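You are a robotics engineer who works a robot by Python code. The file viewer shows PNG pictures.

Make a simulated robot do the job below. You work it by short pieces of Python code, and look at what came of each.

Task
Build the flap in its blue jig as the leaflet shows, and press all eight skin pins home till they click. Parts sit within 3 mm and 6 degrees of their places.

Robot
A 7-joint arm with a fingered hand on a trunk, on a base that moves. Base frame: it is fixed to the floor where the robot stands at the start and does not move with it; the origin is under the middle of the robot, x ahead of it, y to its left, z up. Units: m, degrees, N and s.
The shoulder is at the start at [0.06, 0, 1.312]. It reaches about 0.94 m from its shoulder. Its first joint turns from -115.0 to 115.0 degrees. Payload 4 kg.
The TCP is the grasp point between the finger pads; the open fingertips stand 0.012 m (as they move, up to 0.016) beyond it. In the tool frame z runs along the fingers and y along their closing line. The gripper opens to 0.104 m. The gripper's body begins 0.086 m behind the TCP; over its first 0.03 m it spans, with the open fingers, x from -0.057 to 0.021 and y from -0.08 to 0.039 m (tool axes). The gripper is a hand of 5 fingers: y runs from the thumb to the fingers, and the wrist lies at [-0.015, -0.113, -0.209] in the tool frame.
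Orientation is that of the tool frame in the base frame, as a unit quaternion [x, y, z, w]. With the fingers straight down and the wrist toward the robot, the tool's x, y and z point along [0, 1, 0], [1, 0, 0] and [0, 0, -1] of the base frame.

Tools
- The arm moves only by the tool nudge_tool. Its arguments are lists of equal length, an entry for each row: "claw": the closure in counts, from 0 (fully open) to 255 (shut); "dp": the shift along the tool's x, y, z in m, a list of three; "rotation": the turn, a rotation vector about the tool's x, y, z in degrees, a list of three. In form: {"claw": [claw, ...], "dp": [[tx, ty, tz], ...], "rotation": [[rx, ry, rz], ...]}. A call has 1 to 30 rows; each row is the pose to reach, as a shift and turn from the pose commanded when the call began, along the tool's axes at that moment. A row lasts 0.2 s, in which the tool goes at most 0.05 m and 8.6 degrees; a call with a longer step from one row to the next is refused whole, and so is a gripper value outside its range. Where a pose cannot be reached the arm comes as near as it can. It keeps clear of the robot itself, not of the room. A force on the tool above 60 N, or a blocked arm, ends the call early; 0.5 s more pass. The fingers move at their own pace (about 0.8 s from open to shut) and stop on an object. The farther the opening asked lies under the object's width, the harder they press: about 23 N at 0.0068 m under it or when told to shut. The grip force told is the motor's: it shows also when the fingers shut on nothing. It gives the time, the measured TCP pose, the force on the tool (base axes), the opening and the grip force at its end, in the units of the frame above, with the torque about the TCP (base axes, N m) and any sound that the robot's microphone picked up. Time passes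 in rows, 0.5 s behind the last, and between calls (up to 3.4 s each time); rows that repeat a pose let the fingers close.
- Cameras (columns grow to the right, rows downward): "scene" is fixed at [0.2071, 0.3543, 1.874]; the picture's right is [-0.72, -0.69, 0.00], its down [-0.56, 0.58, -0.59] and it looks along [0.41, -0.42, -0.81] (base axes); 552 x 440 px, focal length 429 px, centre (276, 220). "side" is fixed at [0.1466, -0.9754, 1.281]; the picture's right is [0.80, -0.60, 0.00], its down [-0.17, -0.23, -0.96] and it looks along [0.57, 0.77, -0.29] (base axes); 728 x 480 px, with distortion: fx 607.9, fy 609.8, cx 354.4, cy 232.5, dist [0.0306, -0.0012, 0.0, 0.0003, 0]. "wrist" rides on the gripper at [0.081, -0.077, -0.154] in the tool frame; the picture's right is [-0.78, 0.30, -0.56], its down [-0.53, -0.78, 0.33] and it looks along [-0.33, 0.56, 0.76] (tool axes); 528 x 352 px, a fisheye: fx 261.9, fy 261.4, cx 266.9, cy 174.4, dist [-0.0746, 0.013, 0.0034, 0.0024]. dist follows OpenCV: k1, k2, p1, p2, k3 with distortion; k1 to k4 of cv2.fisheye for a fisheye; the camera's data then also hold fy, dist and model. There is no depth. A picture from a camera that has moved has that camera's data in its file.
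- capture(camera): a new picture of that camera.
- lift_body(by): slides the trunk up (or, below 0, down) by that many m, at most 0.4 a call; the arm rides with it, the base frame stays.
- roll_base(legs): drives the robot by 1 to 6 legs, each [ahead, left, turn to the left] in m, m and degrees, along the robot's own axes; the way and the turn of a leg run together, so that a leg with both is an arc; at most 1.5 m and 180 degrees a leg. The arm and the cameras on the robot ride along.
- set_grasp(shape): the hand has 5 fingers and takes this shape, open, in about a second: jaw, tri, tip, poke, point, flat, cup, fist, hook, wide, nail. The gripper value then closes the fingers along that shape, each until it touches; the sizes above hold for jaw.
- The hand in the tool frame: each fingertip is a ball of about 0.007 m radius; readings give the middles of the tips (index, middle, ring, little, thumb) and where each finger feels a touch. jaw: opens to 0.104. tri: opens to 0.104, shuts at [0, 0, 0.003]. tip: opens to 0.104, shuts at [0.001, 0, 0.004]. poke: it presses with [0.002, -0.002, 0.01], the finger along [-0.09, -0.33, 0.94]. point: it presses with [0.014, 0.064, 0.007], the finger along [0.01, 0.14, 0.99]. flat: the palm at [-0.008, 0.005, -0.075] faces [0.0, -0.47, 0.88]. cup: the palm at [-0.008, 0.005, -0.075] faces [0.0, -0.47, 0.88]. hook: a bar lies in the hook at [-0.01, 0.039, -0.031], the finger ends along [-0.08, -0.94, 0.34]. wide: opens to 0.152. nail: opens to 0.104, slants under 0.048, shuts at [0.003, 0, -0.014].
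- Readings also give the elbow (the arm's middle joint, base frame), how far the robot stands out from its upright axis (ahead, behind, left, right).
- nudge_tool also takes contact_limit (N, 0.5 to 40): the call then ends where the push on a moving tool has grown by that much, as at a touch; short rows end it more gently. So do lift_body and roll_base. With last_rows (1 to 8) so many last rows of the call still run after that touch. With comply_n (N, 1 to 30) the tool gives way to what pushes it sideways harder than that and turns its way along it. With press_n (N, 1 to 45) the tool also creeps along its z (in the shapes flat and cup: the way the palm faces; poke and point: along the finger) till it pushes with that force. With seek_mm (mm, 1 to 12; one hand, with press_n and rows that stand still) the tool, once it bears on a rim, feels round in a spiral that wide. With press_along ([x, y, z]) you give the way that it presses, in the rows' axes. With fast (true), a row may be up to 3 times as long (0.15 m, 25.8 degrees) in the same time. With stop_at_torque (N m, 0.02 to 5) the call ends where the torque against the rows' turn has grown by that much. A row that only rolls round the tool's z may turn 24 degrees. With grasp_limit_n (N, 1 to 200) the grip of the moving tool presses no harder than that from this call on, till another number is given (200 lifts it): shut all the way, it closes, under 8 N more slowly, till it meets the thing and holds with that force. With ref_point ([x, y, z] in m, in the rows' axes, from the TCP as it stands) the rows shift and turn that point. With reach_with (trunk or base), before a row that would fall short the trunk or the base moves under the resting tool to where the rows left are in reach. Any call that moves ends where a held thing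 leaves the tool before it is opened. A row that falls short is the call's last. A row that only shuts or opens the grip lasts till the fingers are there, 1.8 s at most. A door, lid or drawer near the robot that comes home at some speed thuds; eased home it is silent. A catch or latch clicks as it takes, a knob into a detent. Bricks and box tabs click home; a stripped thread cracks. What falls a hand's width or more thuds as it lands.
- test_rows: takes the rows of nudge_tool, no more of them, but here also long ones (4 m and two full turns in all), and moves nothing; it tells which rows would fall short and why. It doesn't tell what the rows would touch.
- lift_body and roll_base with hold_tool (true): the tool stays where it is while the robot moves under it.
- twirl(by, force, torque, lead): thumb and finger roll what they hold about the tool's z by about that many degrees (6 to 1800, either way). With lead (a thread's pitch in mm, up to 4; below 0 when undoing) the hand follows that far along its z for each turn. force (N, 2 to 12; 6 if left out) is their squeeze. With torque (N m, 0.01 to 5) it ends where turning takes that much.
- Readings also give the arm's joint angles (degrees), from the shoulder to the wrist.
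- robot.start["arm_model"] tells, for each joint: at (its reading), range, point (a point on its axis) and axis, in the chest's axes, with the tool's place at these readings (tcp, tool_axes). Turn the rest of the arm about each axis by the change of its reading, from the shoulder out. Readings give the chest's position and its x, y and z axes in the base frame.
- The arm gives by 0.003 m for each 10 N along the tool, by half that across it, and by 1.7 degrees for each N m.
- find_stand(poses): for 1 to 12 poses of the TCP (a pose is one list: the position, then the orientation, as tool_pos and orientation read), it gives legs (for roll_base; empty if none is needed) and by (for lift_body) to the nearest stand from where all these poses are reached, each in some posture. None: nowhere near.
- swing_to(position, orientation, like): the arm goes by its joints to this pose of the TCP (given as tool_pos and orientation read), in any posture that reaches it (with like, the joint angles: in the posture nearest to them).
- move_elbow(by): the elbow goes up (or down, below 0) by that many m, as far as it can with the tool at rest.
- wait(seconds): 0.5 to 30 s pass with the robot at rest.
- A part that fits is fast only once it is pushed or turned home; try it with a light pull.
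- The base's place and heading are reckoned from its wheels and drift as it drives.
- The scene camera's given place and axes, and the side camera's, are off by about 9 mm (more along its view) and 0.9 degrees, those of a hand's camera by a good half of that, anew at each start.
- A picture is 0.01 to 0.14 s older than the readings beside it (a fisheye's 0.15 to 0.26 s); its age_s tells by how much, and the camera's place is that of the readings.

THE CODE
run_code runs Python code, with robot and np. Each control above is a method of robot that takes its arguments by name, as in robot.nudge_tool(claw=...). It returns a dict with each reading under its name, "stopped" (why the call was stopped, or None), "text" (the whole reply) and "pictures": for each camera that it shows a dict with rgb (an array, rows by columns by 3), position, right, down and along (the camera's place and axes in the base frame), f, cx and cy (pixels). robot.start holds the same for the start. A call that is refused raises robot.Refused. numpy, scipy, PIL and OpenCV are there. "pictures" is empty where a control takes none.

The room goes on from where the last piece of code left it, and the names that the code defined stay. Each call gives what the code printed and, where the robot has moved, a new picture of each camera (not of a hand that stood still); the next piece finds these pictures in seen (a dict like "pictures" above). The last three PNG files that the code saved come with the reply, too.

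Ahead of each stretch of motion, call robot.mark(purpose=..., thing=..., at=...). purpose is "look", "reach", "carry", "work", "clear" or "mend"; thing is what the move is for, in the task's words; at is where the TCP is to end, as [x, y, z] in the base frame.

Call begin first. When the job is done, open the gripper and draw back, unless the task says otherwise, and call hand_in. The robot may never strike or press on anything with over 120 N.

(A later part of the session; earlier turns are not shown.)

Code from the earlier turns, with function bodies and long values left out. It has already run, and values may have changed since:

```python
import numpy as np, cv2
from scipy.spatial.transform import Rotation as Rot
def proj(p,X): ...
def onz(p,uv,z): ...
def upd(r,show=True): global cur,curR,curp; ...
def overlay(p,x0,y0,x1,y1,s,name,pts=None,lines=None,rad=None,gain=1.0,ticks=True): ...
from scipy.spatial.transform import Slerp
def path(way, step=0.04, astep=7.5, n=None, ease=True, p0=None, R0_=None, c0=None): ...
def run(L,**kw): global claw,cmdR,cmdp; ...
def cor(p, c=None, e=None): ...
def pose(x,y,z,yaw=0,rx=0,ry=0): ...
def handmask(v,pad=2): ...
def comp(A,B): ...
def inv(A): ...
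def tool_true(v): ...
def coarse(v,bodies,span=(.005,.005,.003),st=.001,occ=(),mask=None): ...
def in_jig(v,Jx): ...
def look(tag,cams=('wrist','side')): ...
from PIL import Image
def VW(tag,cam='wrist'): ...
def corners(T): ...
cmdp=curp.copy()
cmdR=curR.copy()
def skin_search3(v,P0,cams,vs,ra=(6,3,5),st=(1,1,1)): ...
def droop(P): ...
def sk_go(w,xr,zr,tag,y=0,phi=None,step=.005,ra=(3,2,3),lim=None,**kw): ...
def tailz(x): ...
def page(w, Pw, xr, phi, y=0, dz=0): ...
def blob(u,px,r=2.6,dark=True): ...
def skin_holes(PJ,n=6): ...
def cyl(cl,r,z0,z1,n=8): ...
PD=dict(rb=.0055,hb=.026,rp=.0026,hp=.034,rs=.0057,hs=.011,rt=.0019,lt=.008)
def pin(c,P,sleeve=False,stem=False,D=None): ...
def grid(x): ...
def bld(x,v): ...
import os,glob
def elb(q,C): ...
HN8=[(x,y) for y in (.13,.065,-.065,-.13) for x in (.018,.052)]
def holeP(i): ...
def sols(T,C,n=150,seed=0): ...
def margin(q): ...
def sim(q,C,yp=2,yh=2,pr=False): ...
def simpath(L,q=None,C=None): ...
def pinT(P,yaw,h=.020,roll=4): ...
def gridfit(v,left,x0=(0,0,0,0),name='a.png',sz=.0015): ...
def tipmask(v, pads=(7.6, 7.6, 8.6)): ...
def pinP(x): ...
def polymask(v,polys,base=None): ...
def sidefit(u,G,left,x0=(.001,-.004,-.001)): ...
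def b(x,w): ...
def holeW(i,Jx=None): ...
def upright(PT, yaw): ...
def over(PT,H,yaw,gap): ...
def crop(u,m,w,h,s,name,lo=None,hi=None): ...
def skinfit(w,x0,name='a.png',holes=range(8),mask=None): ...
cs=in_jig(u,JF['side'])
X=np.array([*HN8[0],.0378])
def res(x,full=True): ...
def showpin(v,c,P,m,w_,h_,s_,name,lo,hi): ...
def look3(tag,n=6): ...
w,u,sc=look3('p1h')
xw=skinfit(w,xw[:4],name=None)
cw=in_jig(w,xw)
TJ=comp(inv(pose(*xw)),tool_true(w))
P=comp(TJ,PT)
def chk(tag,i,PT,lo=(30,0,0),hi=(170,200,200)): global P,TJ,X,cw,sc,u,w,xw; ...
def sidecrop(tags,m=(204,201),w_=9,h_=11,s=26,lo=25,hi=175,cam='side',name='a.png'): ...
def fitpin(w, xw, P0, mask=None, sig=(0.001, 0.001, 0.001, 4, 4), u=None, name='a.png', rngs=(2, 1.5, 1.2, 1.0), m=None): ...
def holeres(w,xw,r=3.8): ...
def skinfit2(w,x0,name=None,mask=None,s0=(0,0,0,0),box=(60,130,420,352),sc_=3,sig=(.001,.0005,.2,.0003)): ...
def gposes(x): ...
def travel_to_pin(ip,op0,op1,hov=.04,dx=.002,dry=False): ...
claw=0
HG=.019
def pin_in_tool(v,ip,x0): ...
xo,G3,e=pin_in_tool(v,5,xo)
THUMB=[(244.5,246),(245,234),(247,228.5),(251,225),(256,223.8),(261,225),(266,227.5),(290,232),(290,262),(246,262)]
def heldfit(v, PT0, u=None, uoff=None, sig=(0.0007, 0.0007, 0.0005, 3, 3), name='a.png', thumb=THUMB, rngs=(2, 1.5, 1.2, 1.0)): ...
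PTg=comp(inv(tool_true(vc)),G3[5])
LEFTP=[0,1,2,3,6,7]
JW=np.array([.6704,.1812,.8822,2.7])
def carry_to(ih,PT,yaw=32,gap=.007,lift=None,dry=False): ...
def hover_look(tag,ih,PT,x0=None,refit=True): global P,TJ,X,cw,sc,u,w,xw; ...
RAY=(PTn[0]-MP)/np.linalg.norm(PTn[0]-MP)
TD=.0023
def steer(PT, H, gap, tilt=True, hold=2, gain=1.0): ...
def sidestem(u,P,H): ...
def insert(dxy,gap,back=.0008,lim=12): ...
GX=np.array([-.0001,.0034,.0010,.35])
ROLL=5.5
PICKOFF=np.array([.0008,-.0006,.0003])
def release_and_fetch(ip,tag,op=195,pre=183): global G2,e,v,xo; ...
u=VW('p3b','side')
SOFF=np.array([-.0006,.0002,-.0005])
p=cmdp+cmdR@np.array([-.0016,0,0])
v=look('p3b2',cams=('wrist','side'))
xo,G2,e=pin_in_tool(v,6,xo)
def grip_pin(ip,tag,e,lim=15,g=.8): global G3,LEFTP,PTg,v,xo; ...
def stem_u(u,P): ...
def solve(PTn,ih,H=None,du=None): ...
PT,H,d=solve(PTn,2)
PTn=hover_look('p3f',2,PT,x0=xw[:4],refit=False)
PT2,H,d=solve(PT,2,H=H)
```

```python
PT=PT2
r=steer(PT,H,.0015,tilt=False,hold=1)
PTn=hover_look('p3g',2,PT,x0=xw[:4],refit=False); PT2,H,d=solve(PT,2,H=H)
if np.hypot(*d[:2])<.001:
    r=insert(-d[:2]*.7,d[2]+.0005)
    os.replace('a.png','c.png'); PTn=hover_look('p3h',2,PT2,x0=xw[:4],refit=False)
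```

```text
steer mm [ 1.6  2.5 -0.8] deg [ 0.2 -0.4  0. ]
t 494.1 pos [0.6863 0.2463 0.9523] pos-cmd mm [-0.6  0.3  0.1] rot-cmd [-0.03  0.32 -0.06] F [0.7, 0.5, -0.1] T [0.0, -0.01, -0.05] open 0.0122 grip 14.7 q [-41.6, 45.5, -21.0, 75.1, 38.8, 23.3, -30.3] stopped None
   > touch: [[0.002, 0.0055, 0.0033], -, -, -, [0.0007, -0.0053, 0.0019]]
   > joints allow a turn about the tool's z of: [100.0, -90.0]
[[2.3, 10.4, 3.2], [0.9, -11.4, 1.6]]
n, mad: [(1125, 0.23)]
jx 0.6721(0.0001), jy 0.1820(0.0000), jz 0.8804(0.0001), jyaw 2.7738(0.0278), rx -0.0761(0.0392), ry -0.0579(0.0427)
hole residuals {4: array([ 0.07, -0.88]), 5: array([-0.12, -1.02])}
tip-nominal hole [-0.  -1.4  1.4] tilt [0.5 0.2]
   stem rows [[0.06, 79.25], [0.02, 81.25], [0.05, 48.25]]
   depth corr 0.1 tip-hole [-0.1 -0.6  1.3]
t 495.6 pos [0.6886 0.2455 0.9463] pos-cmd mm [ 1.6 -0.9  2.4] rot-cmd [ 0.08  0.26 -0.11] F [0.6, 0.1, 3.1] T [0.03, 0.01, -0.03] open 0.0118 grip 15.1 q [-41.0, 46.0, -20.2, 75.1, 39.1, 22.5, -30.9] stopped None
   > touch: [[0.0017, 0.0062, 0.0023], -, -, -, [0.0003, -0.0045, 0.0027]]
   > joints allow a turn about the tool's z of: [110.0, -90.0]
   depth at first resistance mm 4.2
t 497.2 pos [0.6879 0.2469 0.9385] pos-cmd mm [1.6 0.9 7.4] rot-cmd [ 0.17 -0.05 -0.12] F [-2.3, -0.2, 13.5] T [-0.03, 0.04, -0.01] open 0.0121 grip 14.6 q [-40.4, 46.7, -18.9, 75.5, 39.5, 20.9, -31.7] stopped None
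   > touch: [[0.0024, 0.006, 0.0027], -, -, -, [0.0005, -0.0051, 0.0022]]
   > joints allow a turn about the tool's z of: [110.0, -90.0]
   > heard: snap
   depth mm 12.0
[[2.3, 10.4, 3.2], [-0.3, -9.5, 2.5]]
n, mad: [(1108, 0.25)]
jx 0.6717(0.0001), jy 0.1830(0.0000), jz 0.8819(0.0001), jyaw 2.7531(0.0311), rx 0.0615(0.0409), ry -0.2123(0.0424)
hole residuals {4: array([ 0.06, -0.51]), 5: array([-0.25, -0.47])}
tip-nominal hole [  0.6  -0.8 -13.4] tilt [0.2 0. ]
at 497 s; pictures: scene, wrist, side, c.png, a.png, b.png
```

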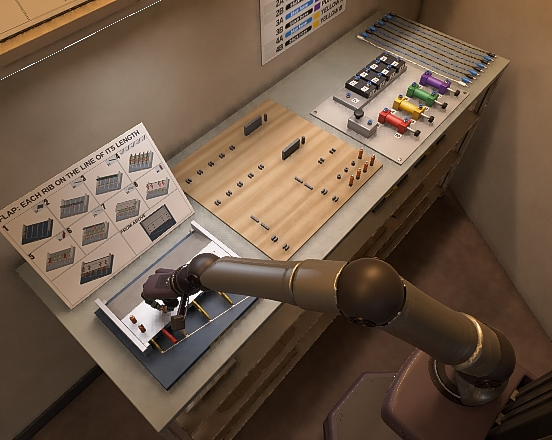

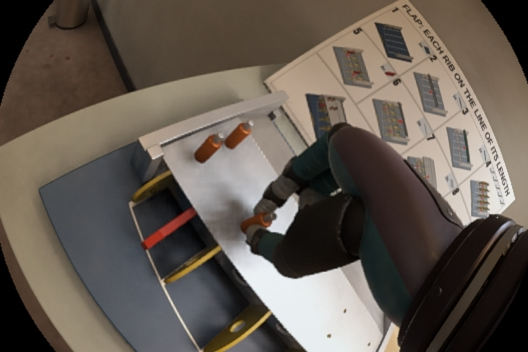

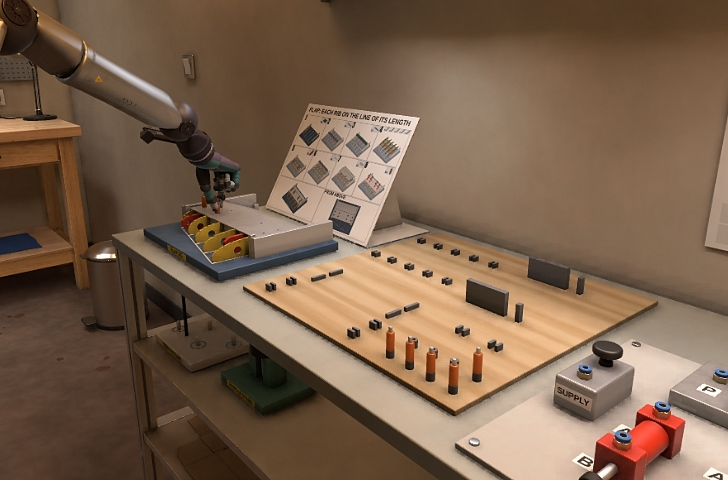

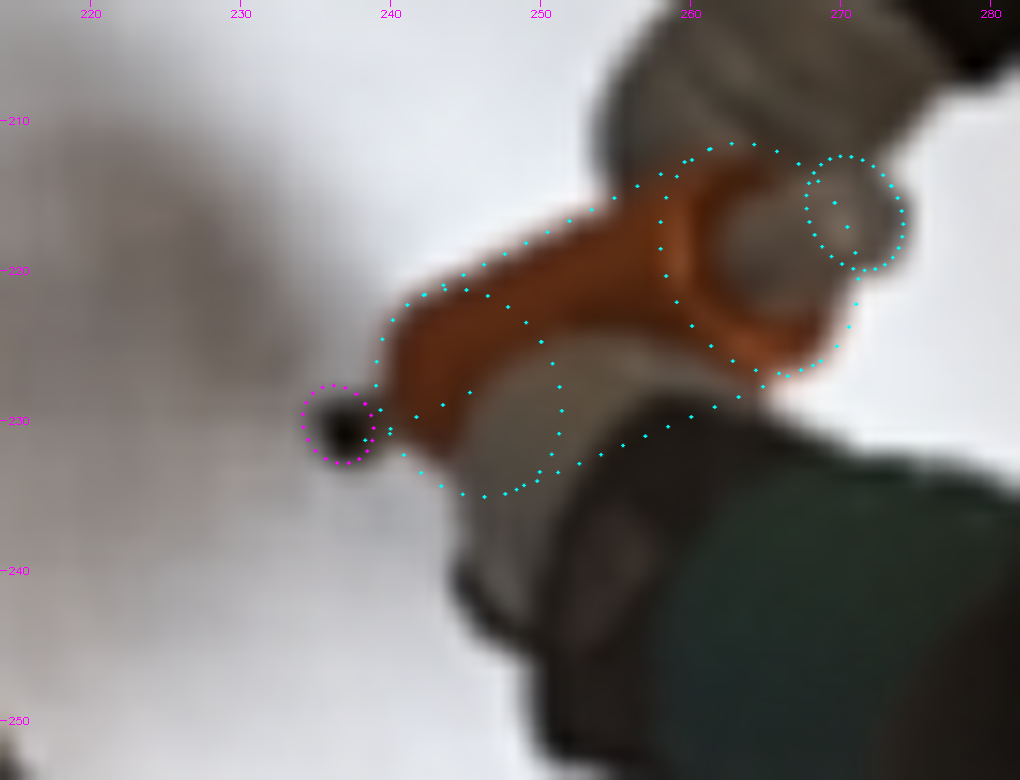

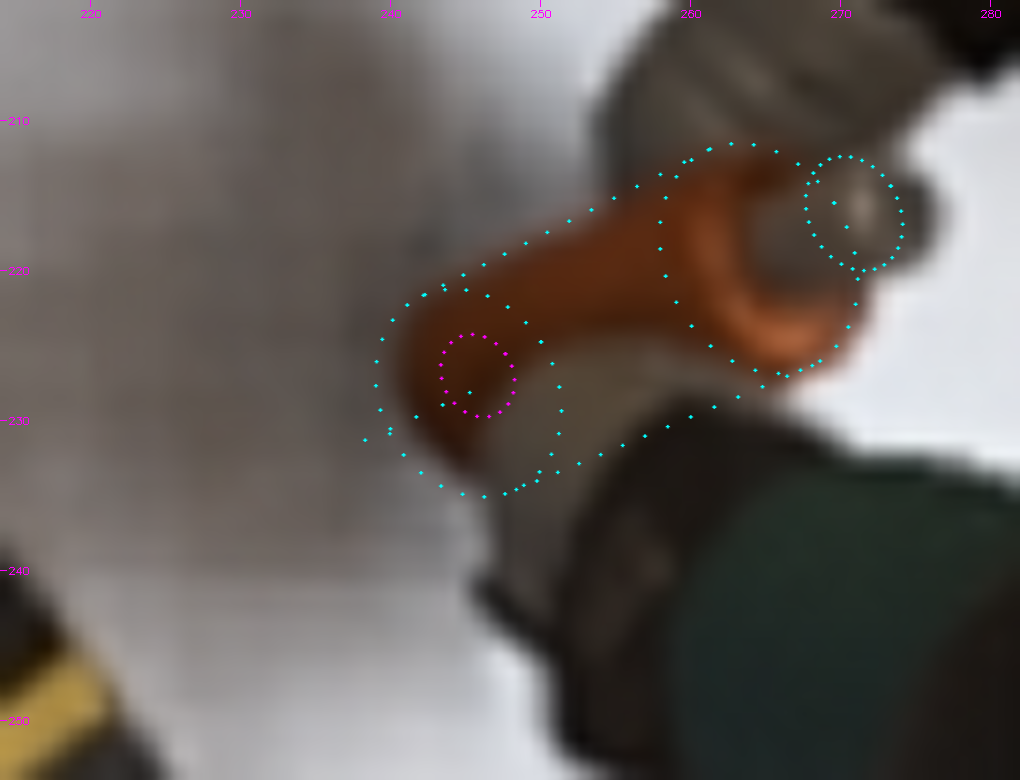

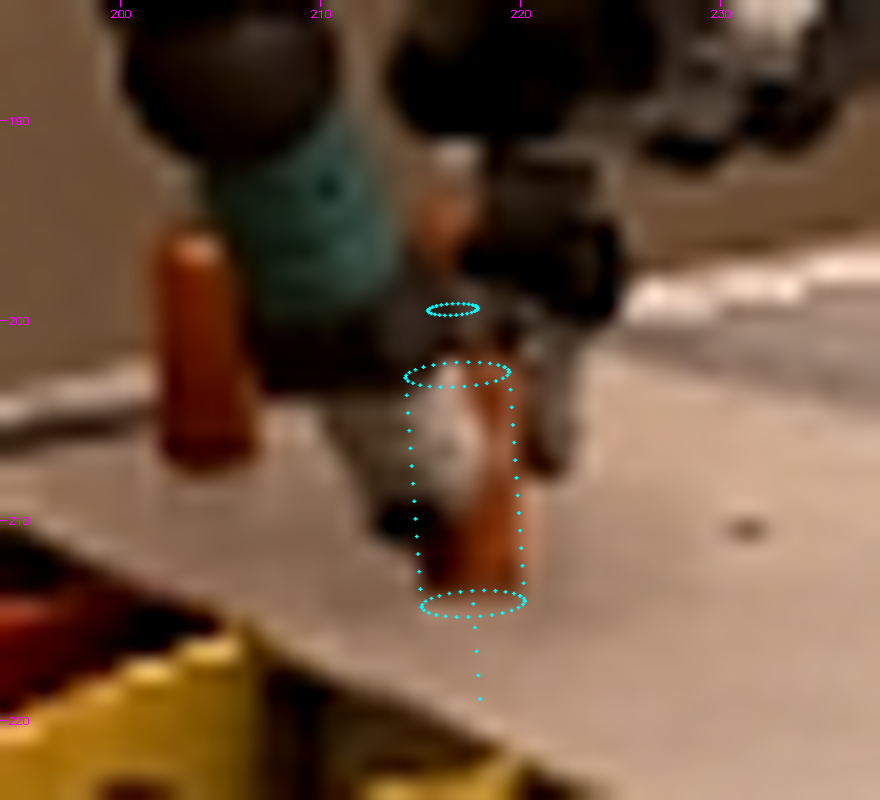

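```python
def smooth(way,p0,R0_,c0,vmax=.046,v0=.004,acc=.011,dec=.007,v1=.003):
    D=path(way,n=400,ease=False,p0=p0,R0_=R0_,c0=c0); Pp=np.vstack([p0]+[d[0] for d in D]); s=np.cumsum(np.linalg.norm(np.diff(Pp,axis=0),axis=1)); S=s[-1]
    up=list(np.arange(v0,vmax,acc)); dn=list(np.arange(v1,vmax,dec))[::-1]
    while sum(up)+sum(dn)>S:
        (up.pop() if up[-1]>=dn[0] else dn.pop(0))
    n=int(np.ceil((S-sum(up)-sum(dn))/vmax)); st=np.array(up+[vmax]*n+dn); cs_=np.cumsum(st)*S/st.sum()
    return [D[min(np.searchsorted(s,a-1e-9),len(D)-1)] for a in cs_]
def checkL(L):
    Q=simpath(L); print(len(L),'q end',Q[-1].round(),'min|q6|',np.abs(Q[:,5]).min().round(),'err',Q[:,7].max().round(1),'margin',min(margin(a) for a in Q[:,:7]).round()); assert Q[:,7].max()<1 and len(L)<=30
def release_and_fetch(ip,tag,op=200,pre=190):
    global v,xo,G2,e
    p0=cmdp.copy(); pz=np.r_[p0[:2]*.5+curp[:2]*.5,curp[2]]
    robot.mark(purpose='clear',thing='skin pin',at=[float(a) for a in pz+[0,0,.036]])
    r=run([(np.r_[p0[:2],p0[2]*.4+pz[2]*.6],cmdR,215),(pz-[0,0,.001],cmdR,op),(pz+[0,0,.001],cmdR,op),(pz+[0,0,.008],cmdR,op),(pz+[0,0,.022],cmdR,op),(pz+[0,0,.036],cmdR,op)])
    if ip is None: return r
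    T=pinT(gposes(GX)[ip][0],2.4,h=HG,roll=ROLL); T=(T[0]+PICKOFF,T[1]); sl=Slerp([0,1],Rot.from_matrix([cmdR,T[1]])); pz=cmdp.copy()
    way=[(np.array([pz[0]*.88+T[0][0]*.12,pz[1]-.07,1.0]),sl(.1).as_matrix(),pre),(np.array([T[0][0],T[0][1]+.10,.985]),sl(.9).as_matrix(),pre),(T[0]+[0,.010,.055],T[1],pre),(T[0]+[0,0,.03],T[1],pre),(T[0],T[1],pre)]
    L=smooth(way,pz,cmdR,op,v0=.012); L+=[L[-1]]*min(3,30-len(L)); checkL(L)
    robot.mark(purpose='reach',thing='skin pin',at=[float(a) for a in T[0]])
    r=run(L)
    v=look(tag,cams=('wrist','side')); xo,G2,e=pin_in_tool(v,ip,GX); return r
def carry_to(ih,PT,yaw=32,gap=.0065):
    Th=over(PT,holeW(ih)+SOFF,yaw,gap); p0=cmdp.copy(); sl=Slerp([0,1],Rot.from_matrix([cmdR,Th[1]]))
    way=[(p0+[0,0,.025],cmdR,255),(p0+[0,.004,.052],cmdR,255),(np.array([p0[0]*.88+Th[0][0]*.12,p0[1]+.07,.982]),sl(.08).as_matrix(),255),(np.array([Th[0][0],Th[0][1]-.10,1.0]),sl(.85).as_matrix(),255),(Th[0]+[0,-.016,.028],Th[1],255),(Th[0]+[0,-.001,.01],Th[1],255),(Th[0],Th[1],255)]
    L=smooth(way,p0,cmdR,255); L+=[L[-1]]*min(3,30-len(L)); checkL(L)
    robot.mark(purpose='carry',thing='skin pin',at=[float(a) for a in Th[0]-[0,0,gap+.003]])
    return run(L)
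DONE=[0,1,2]; PICKOFF=np.array([.0003,-.0008,0]); TD=.001; SOFF=np.array([.0003,-.0005,-.0005])
r=release_and_fetch(7,'p4b')
u=VW('p4b','side'); overlay(cor(u),170,175,300,250,8,'c.png',gain=1.3);
```

```text
t 498.9 pos [0.6886 0.2461 0.9735] pos-cmd mm [ 1.5 -0.3 -1. ] rot-cmd [ 0.02  0.16 -0.12] F [-0.3, 0.4, -0.1] T [-0.02, -0.04, 0.01] open 0.0201 grip 0.0 q [-43.0, 44.3, -23.6, 73.7, 38.6, 26.3, -29.0] stopped None
   > joints allow a turn about the tool's z of: [100.0, -90.0]
26 q end [ 38.  64. -18.  49.  62.  51. -78.   0.] min|q6| 25.0 err 0.0 margin 46.0
t 504.9 pos [ 0.6874 -0.53    0.9027] pos-cmd mm [ 2.  -1.2 -0.6] rot-cmd [0.28 0.23 0.05] F [-0.2, 0.2, -0.8] T [0.0, 0.02, -0.02] open 0.0238 grip 0.0 q [37.4, 63.2, -18.3, 50.0, 62.5, 51.1, -78.2] stopped None
   > mean force: [0.13, -0.05, -0.23]
   > joints allow a turn about the tool's z of: [120.0, -30.0]
n, mad: [(393, 0.24)]
dx 0.0012(0.0001), dy 0.0042(0.0000), dz 0.0003(0.0002), yaw 0.3993(0.0545)
pin at tip height in tool [3.9 0.2 3.3] tips [[0.5, 20.0, 3.5], [-0.2, -20.2, 3.1]]
at 505 s; pictures: scene, wrist, side, a.png, b.png, c.png
```

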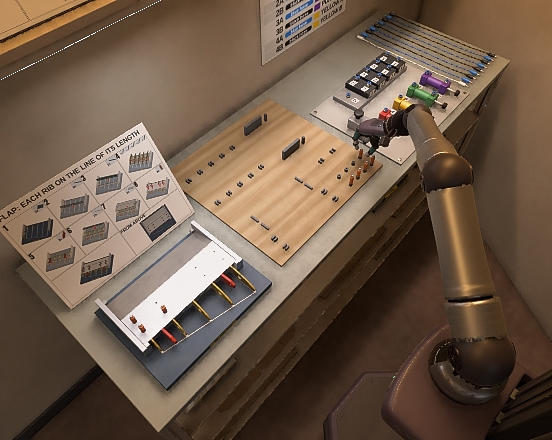

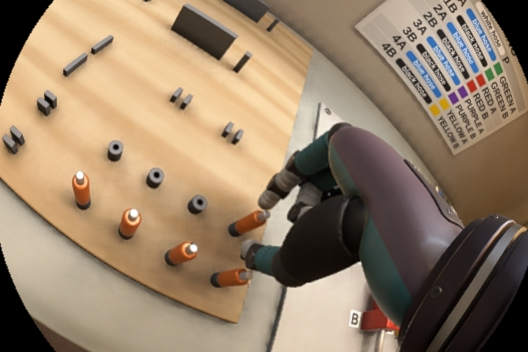

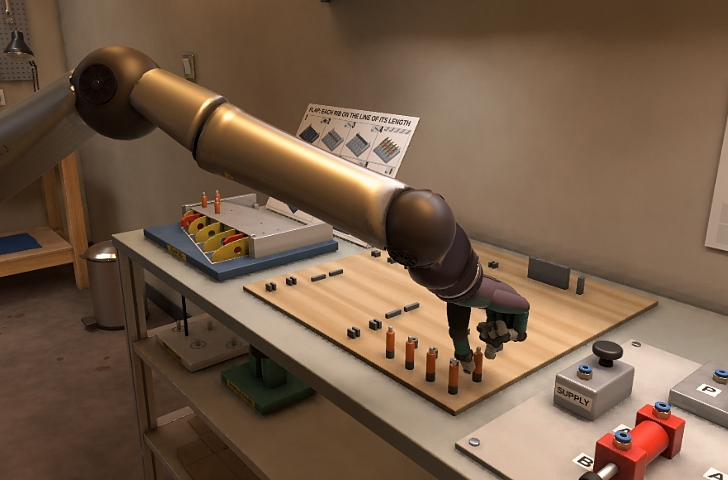

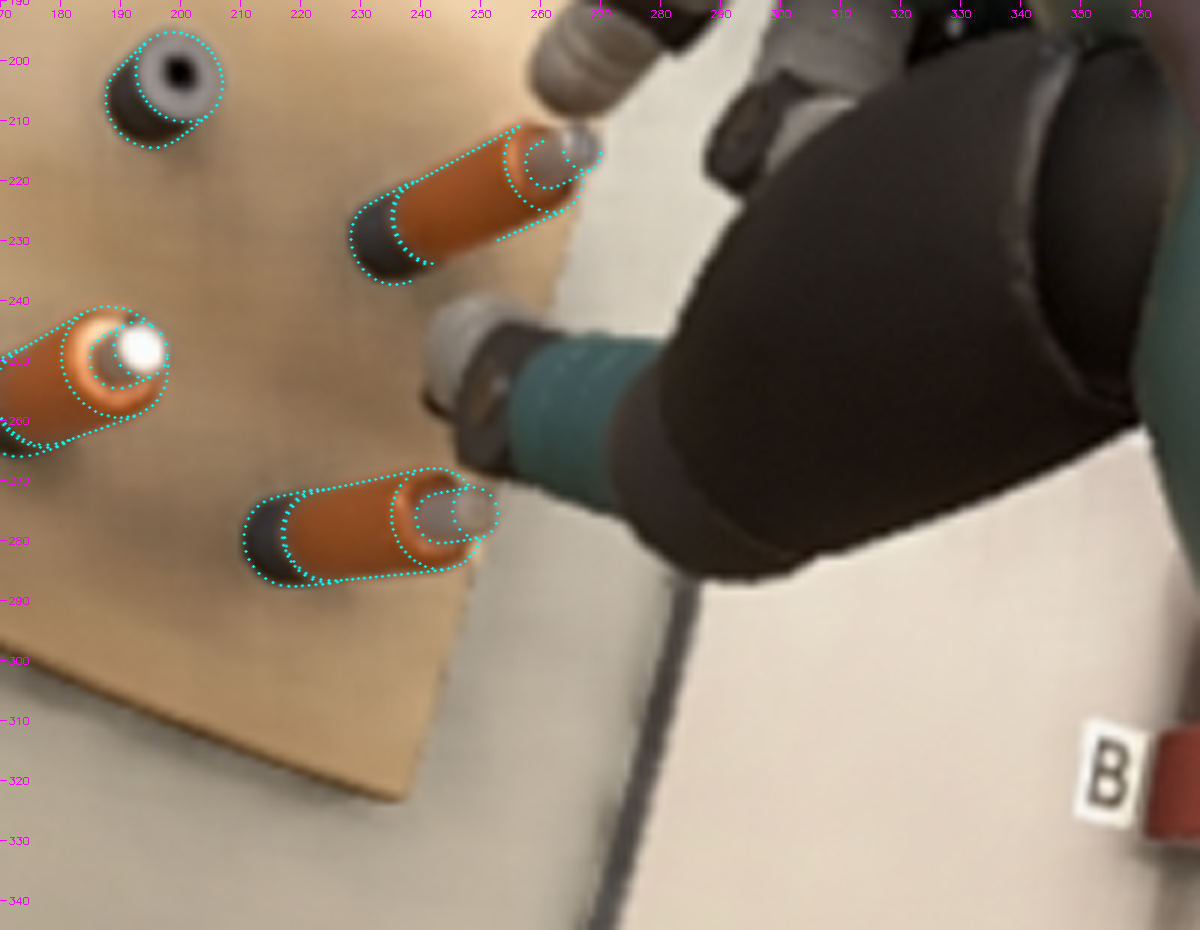

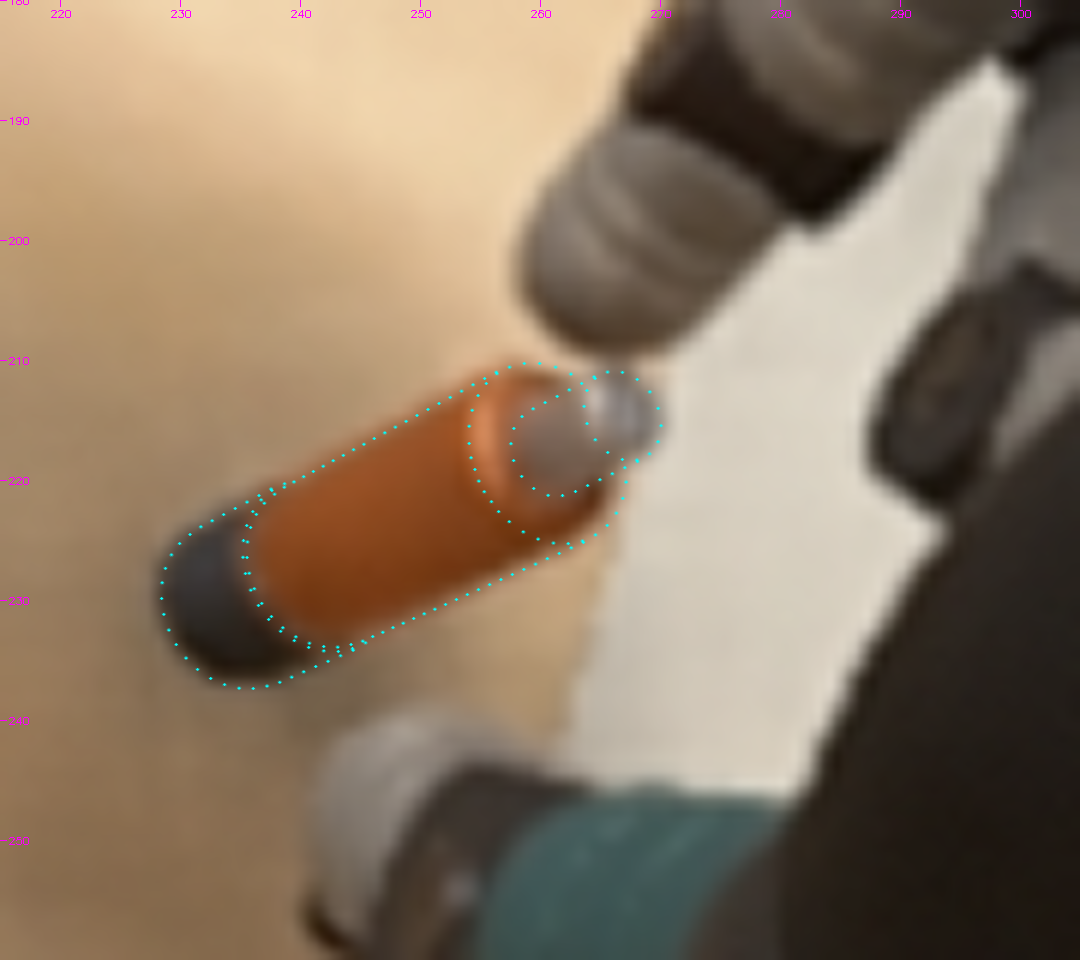

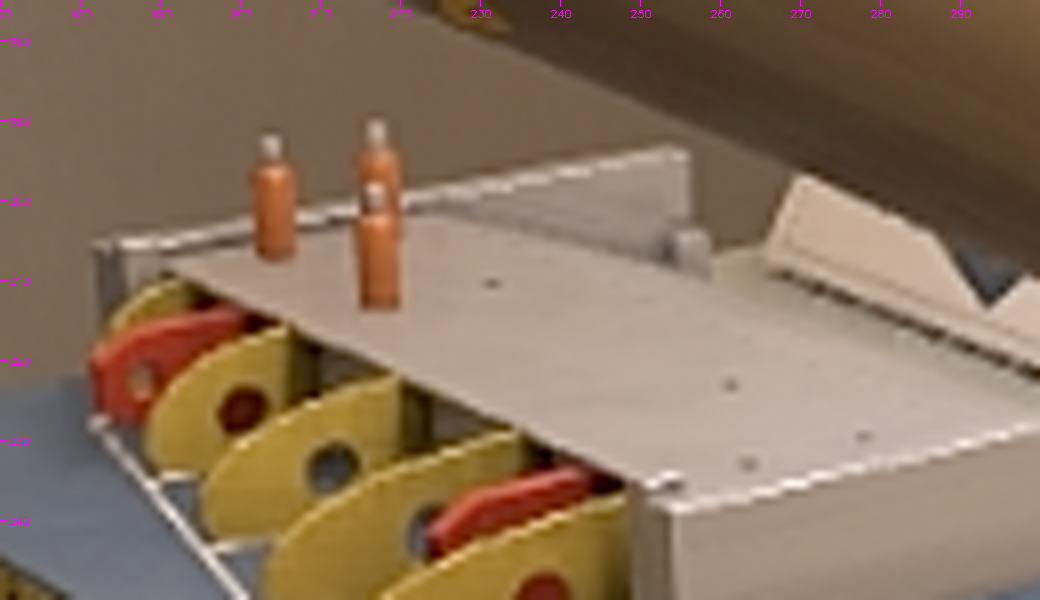

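```python
def centre(ip,tag,e,bias=.0014):
    global v,xo,G2
    d=e-np.array([.0006,-.0004,.002]); d[0]-=np.clip(d[0],0,bias); d[2]*=.6
    p=cmdp+cmdR@d; print('   centre',(d*1e3).round(1))
    r=run([(p,cmdR,199),(p,cmdR,199)]); v=look(tag,cams=('wrist','side')); xo,G2,e=pin_in_tool(v,ip,xo); return e
e=centre(7,'p4b2',e)
if grip_pin(7,'p4c',e):
    r=carry_to(3,PTg,yaw=42); PTn=hover_look('p4e',3,PTg); PT,H,d=solve(PTn,3)
```

```text
centre [1.9 0.6 0.8]
t 505.7 pos [ 0.6866 -0.5274  0.9024] pos-cmd mm [ 0.6 -0.5 -0.2] rot-cmd [0.12 0.23 0.04] F [-0.6, -0.3, 0.4] T [0.0, -0.01, 0.05] open 0.0211 grip 0.0 q [37.2, 63.0, -18.2, 50.5, 62.5, 50.7, -78.4] stopped None
   > joints allow a turn about the tool's z of: [120.0, -30.0]
n, mad: [(387, 0.26)]
dx 0.0003(0.0001), dy 0.0034(0.0000), dz 0.0006(0.0002), yaw 0.3076(0.0545)
pin at tip height in tool [ 0.5 -1.4  2.1] tips [[0.0, 19.8, 4.2], [0.4, -19.4, 2.9]]
   shift [-0.1 -0.8  0. ]
t 507.7 pos [ 0.6849 -0.5259  0.9021] pos-cmd mm [-0.3  1.1 -0.4] rot-cmd [0.12 0.23 0.04] F [0.8, -0.9, 0.0] T [-0.02, 0.02, 0.02] open 0.0106 grip 15.1 q [37.2, 62.7, -18.1, 51.0, 62.6, 50.5, -78.8] stopped None
   > mean force: [0.17, 0.07, 0.04]
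   > touch: [[0.001, 0.0049, 0.0028], -, -, -, [0.0012, -0.0066, 0.0025]]
   > joints allow a turn about the tool's z of: [120.0, -30.0]
n, mad: [(359, 0.25)]
dx 0.0005(0.0001), dy 0.0022(0.0000), dz 0.0005(0.0002), yaw 0.2672(0.0600)
pin at tip height in tool [-0.6  0.3  1.5] tips [[1.2, 9.1, 2.7], [0.4, -10.1, 2.5]]
   ok True [-1.  -1.1 21.2]
28 q end [-33.  49. -14.  66.  43.  30. -45.   0.] min|q6| 30.0 err 0.0 margin 49.0
t 514.3 pos [0.7197 0.249  0.9589] pos-cmd mm [1.4 0.6 0.7] rot-cmd [-0.08 -0.04 -0.21] F [-0.7, -0.3, 0.7] T [0.02, 0.02, 0.0] open 0.0081 grip 6.6 q [-33.3, 49.4, -14.7, 65.5, 43.4, 30.3, -45.0] stopped None
   > mean force: [-0.11, -0.14, -0.11]
   > touch: [[0.0005, 0.0054, 0.0033], -, -, -, [-0.0053, -0.0051, 0.0019]]
   > joints allow a turn about the tool's z of: [100.0, -60.0]
[[2.6, 9.0, 4.2], [-7.5, -10.7, 1.2]]
n, mad: [(16, 0.3)]
x 0.7210(0.0004), y 0.2489(0.0004), z 0.9381(0.0002), rx 0.5481(0.8101), ry 1.1210(1.0531)
   in tool: bottom [-1.3 -1.  21.2] axis [-1.2  5.7] tip [-1.1 -2.1 32.1]
n, mad: [(1144, 0.25)]
jx 0.6704(0.0001), jy 0.1804(0.0000), jz 0.8830(0.0001), jyaw 2.8210(0.0257), rx 0.1567(0.0420), ry 0.2592(0.0374)
hole residuals {3: array([ 0.37, -0.29])}
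tip-nominal hole [1.5 0.9 6.4] tilt [ 0.8 -0.4]
   stem rows [[1.41, 79.5], [1.37, 72.75]]
   hole wrist [ 0.35 -0.37  0.  ] side says 1.54 -> [ 0.89 -0.39  0.  ]
   depth corr 5.3 tip-hole [3.7 1.2 2.1]
at 514 s; pictures: scene, wrist, side, c.png, a.png, b.png
```

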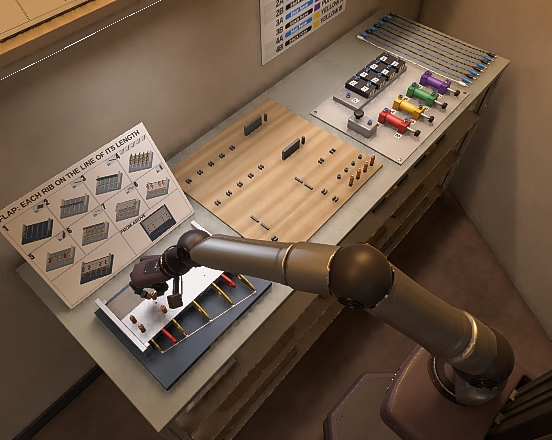

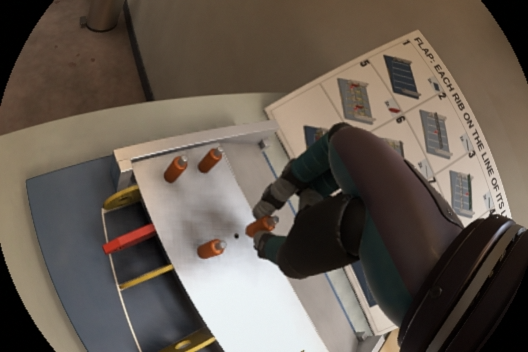

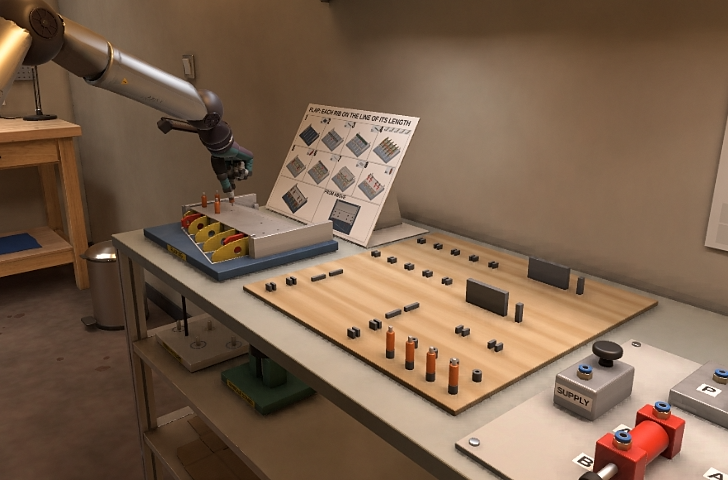

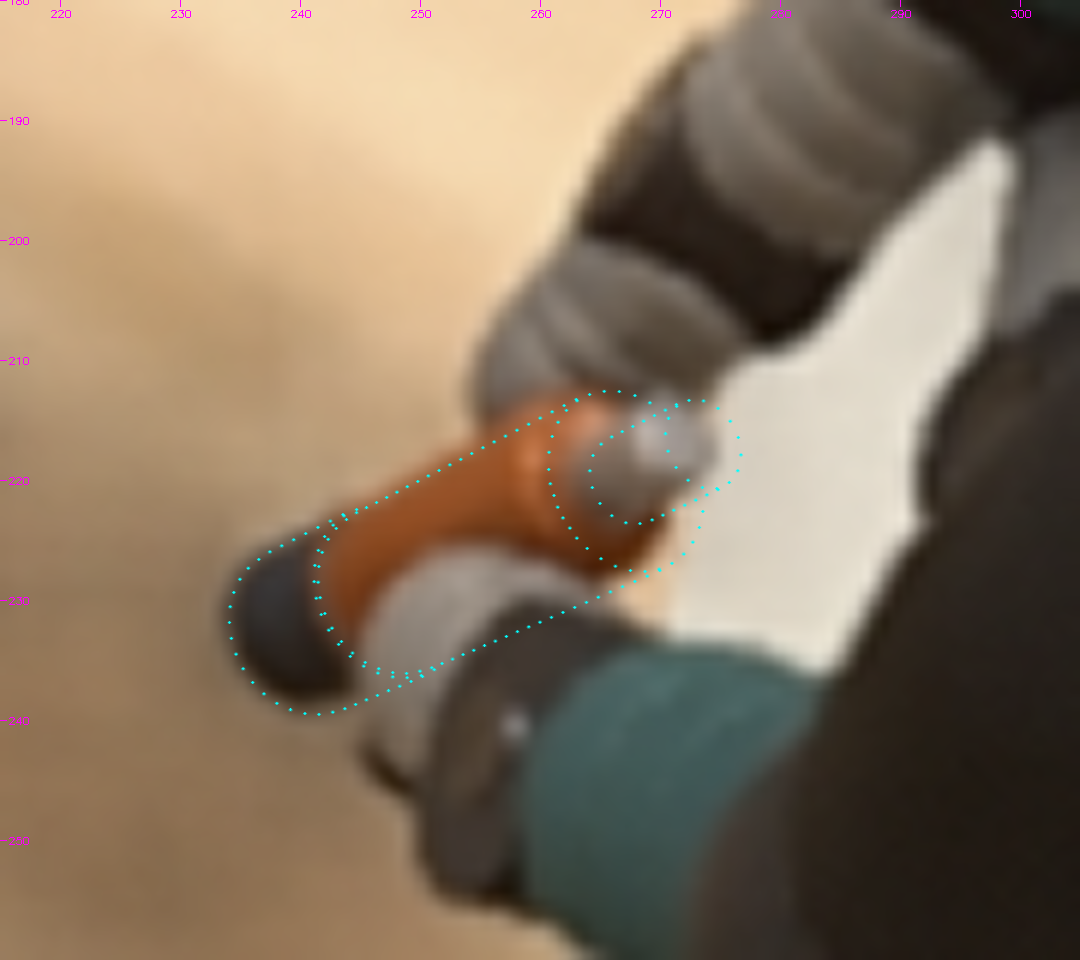

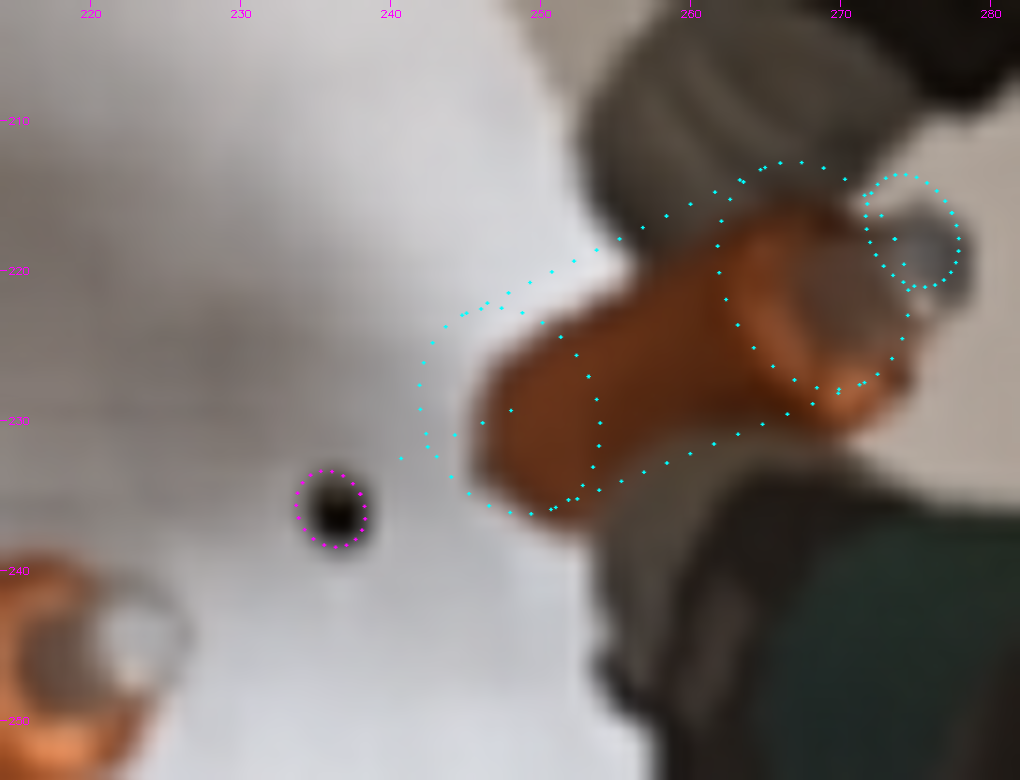

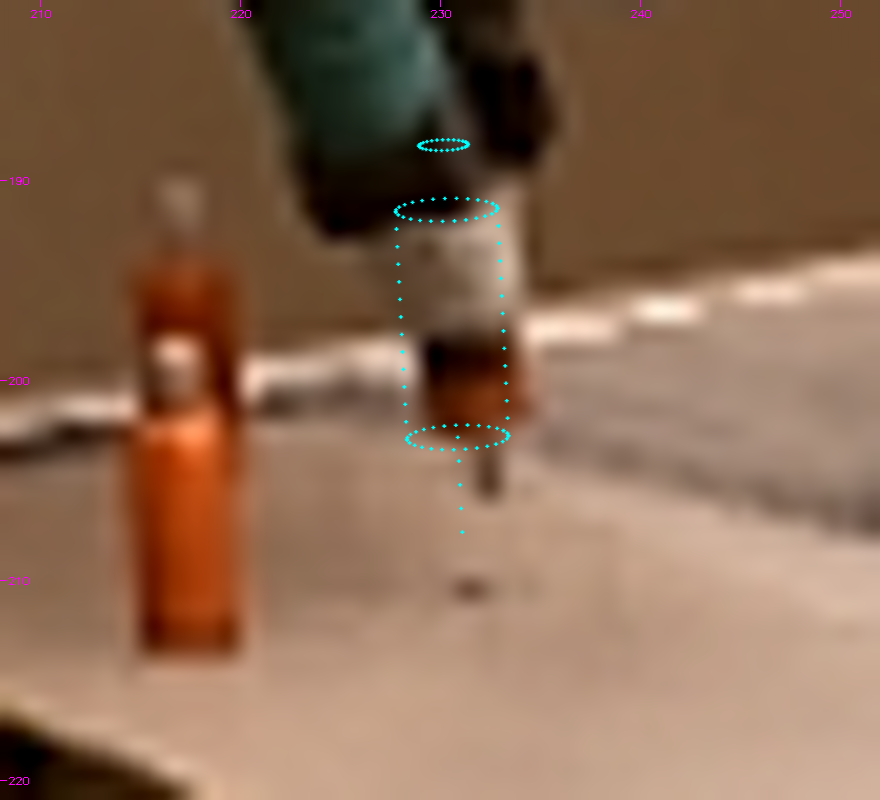

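```python
TH2=[(252.5,246),(253,238),(255.5,233),(260,230.3),(266,230.3),(272,232),(276,235),(295,238),(295,262),(254,262)]
a0=np.array([.04,.08,-1]); 
def mkPT(b,ax):
    z=np.array([np.radians(ax[0]),np.radians(ax[1]),-1.]); z/=np.linalg.norm(z); x=np.cross([0,1,0],z); x/=np.linalg.norm(x); return (np.array(b)*1e-3,np.c_[x,np.cross(z,x),z])
PTn=heldfit(w,mkPT((-4.8,-1.6,20.6),(3,5)),sig=(.001,.001,.0004,3,3),thumb=TH2,name='a.png')
PT,H,d=solve(PTn,3); P=comp(TJ,PT); print('tilt',np.degrees(P[1][:2,2]))
showpin(u,cs,P,proj(cs,X+[0,0,.02])[0].astype(int),22,20,20,'b.png',20,190);
```

```text
n, mad: [(34, 0.21)]
x 0.7229(0.0005), y 0.2463(0.0003), z 0.9387(0.0004), rx -1.4063(0.7101), ry -2.7615(0.9593)
   in tool: bottom [-4.5 -1.1 20.6] axis [2.8 4.1] tip [-5.1 -1.9 31.6]
   stem rows [[-0.03, 79.5], [-0.14, 72.75]]
   hole wrist [ 0.35 -0.37  0.  ] side says 1.54 -> [ 0.89 -0.39  0.  ]
   depth corr -0.3 tip-hole [ 3.  -1.7  7.3]
tilt [-2.9469  1.7001]
at 514 s; pictures: a.png, b.png
```

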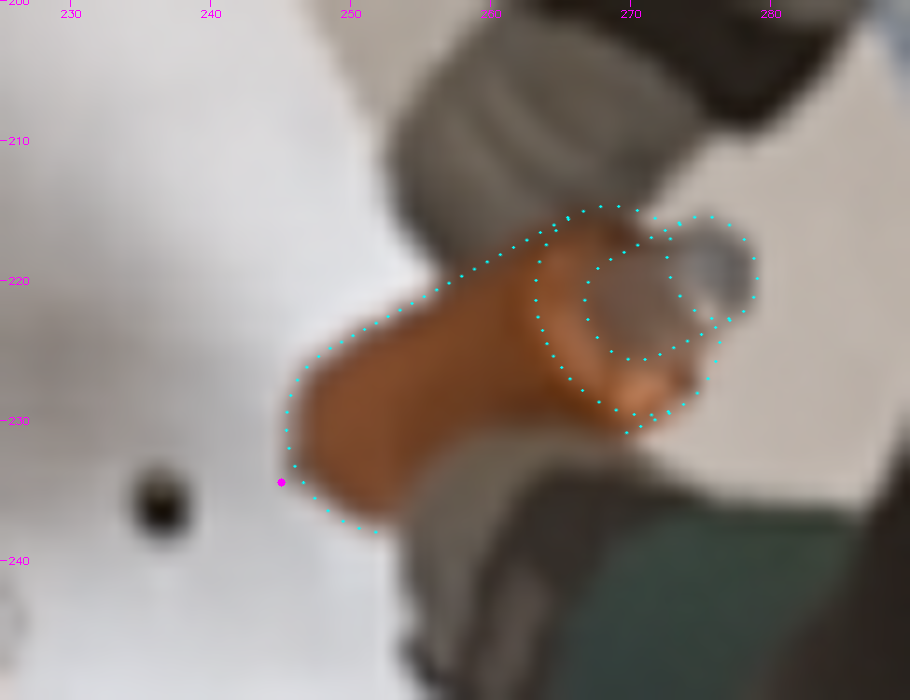

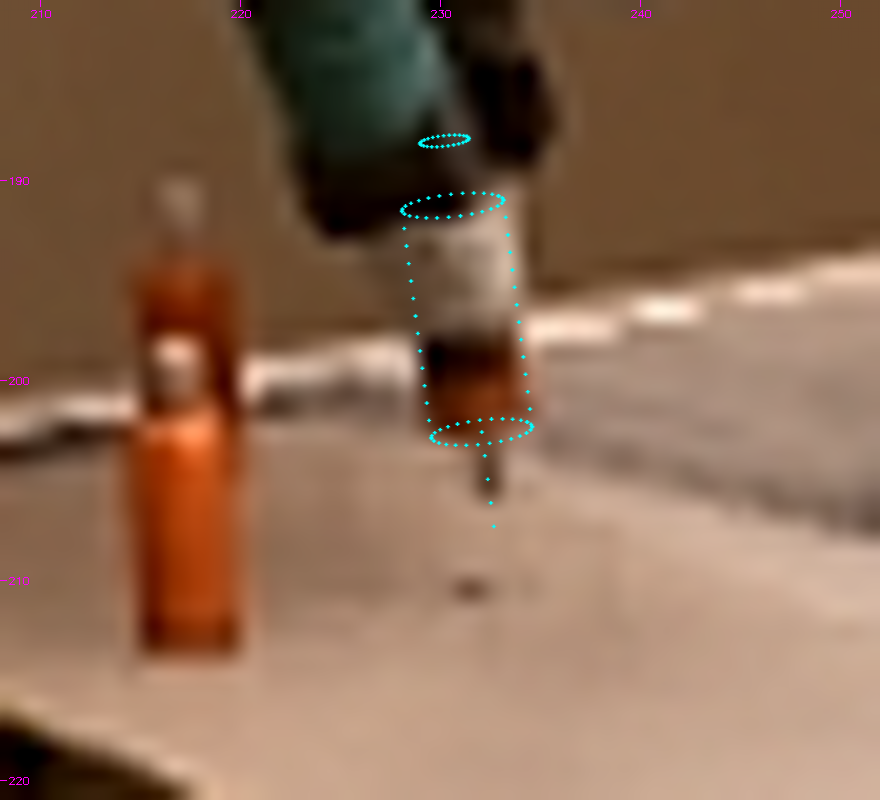

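```python
def steer(PT,H,gap,tilt=True,hold=2,gain=1.,ff=(0,0),**kw):
    P=comp(TJ,PT); tip=P[0]-P[1][:,2]*PD['lt']; Rj=pose(*xw)[1]; d=Rj@(H+[ff[0],ff[1],gap]-tip); d[:2]*=gain
    a=Rj@P[1][:,2]; wv=np.cross(a,Rj[:,2]); dR=Rot.from_rotvec(wv if tilt else wv*0).as_matrix()
    tT=PT[0]-PT[1][:,2]*PD['lt']; R=dR@cmdR; p=cmdp+cmdR@tT+d-R@tT
    print('   steer mm',(d*1e3).round(1),'deg',np.degrees(wv).round(1))
    L=[(np.r_[p[:2],cmdp[2]*.6+p[2]*.4],R,255),(p,R,255)]+[(p,R,255)]*hold
    return run(L,**kw)
def thumbpoly(v):
    g=v['rgb'].astype(np.float32); t=v['tips'][4]; Tt=tool_true(v); U=proj(cor(v),[Tt[0]+Tt[1]@t,Tt[0]+Tt[1]@np.array([.0005,-.0104,.0026])]); return [(a+U[0,0]-U[1,0],b+U[0,1]-U[1,1]) for a,b in THUMB]
def hover_look(tag,ih,PT,x0=None,refit=True,sig=(.0007,.0007,.0002,1.5,1.5)):
    global w,u,sc,xw,cw,TJ,P,X
    w,u,sc=look3(tag,n=5); print((np.array(cur['fingertips'])[[0,4]]*1e3).round(1).tolist())
    PTn=PT
    if refit:
        th=thumbpoly(w); Tt=tool_true(w); w['mask']=polymask(w,[th]); Pw=comp(Tt,PT)
        sh=coarse(w,[pin(cor(w),Pw)],span=(.004,.004,0),st=.0007); PT=comp(inv(Tt),(Pw[0]+sh,Pw[1]))
        PTn=heldfit(w,PT,name=None,sig=sig,thumb=th)
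    m=handmask(w); U=proj(cor(w),np.array([tool_true(w)[0]+tool_true(w)[1]@(PTn[0]+PTn[1][:,2]*h) for h in (-.011,.03)])); cv2.line(m,tuple(U[0].astype(int).tolist()),tuple(U[1].astype(int).tolist()),1,22)
    xw=skinfit(w,JW if x0 is None else x0,name=None,mask=m); w.pop('mask'); cw=in_jig(w,xw); TJ=comp(inv(pose(*xw)),tool_true(w)); P=comp(TJ,PTn)
    X=np.array([HN8[ih][0],HN8[ih][1]+.0002,.0378]); print('hole residuals',holeres(w,xw))
    print('tip-nominal hole',((P[0]-P[1][:,2]*PD['lt']-X)*1e3).round(1),'tilt',np.degrees(P[1][:2,2]).round(1))
    im=showpin(w,cw,P,(252,226),34,26,15,None,0,255); t=np.linspace(0,2*np.pi,20)
    for U in proj(cw,X+np.c_[.0022*np.cos(t),.0022*np.sin(t),0*t]): cv2.circle(im,tuple(int(k) for k in (U-[218,200])*15*16),20,(255,0,255),-1,cv2.LINE_AA,4)
    Image.fromarray(im).save('a.png')
    showpin(u,cs,P,proj(cs,X+[0,0,.02])[0].astype(int),22,20,20,'b.png',20,190)
    return PTn
H=X+[.0006,-.0004,0]
r=steer(PT,H,.002,ff=(.0005,.0005),hold=1,grasp_limit_n=6)
PTn=hover_look('p4f',3,PT,x0=xw[:4]); PT,H,d=solve(PTn,3,H=H)
```

```text
steer mm [-2.9  2.1 -5.2] deg [1.6 3.  0. ]
t 515.5 pos [0.7176 0.2493 0.9542] pos-cmd mm [ 0.6 -0.3  1. ] rot-cmd [-0.09  0.13 -0.16] F [-0.3, -0.6, 0.1] T [0.0, 0.0, 0.03] open 0.0108 grip 2.9 q [-31.8, 50.6, -13.7, 63.7, 44.1, 33.3, -44.0] stopped None
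   > touch: [[0.0, 0.0053, 0.0049], -, -, -, [-0.0018, -0.0067, 0.0017]]
   > joints allow a turn about the tool's z of: [100.0, -60.0]
[[1.7, 10.3, 3.4], [-3.2, -12.4, 2.2]]
n, mad: [(31, 0.32)]
x 0.7175(0.0005), y 0.2483(0.0003), z 0.9334(0.0002), rx 1.5831(0.8092), ry 0.9880(1.0292)
   in tool: bottom [-2.1 -2.1 20.4] axis [1.3 3.6] tip [-2.3 -2.8 31.4]
n, mad: [(1122, 0.23)]
jx 0.6712(0.0001), jy 0.1815(0.0000), jz 0.8820(0.0001), jyaw 2.7694(0.0288), rx 0.1085(0.0459), ry 0.0349(0.0402)
hole residuals {}
tip-nominal hole [-2.7 -0.3  2.5] tilt [ 0.9 -1.5]
   stem rows [[0.18, 94.5], [0.18, 79.5], [0.15, 33.62]]
   depth corr 0.7 tip-hole [-2.9  0.1  1.9]
at 515 s; pictures: scene, wrist, side, a.png, b.png
```

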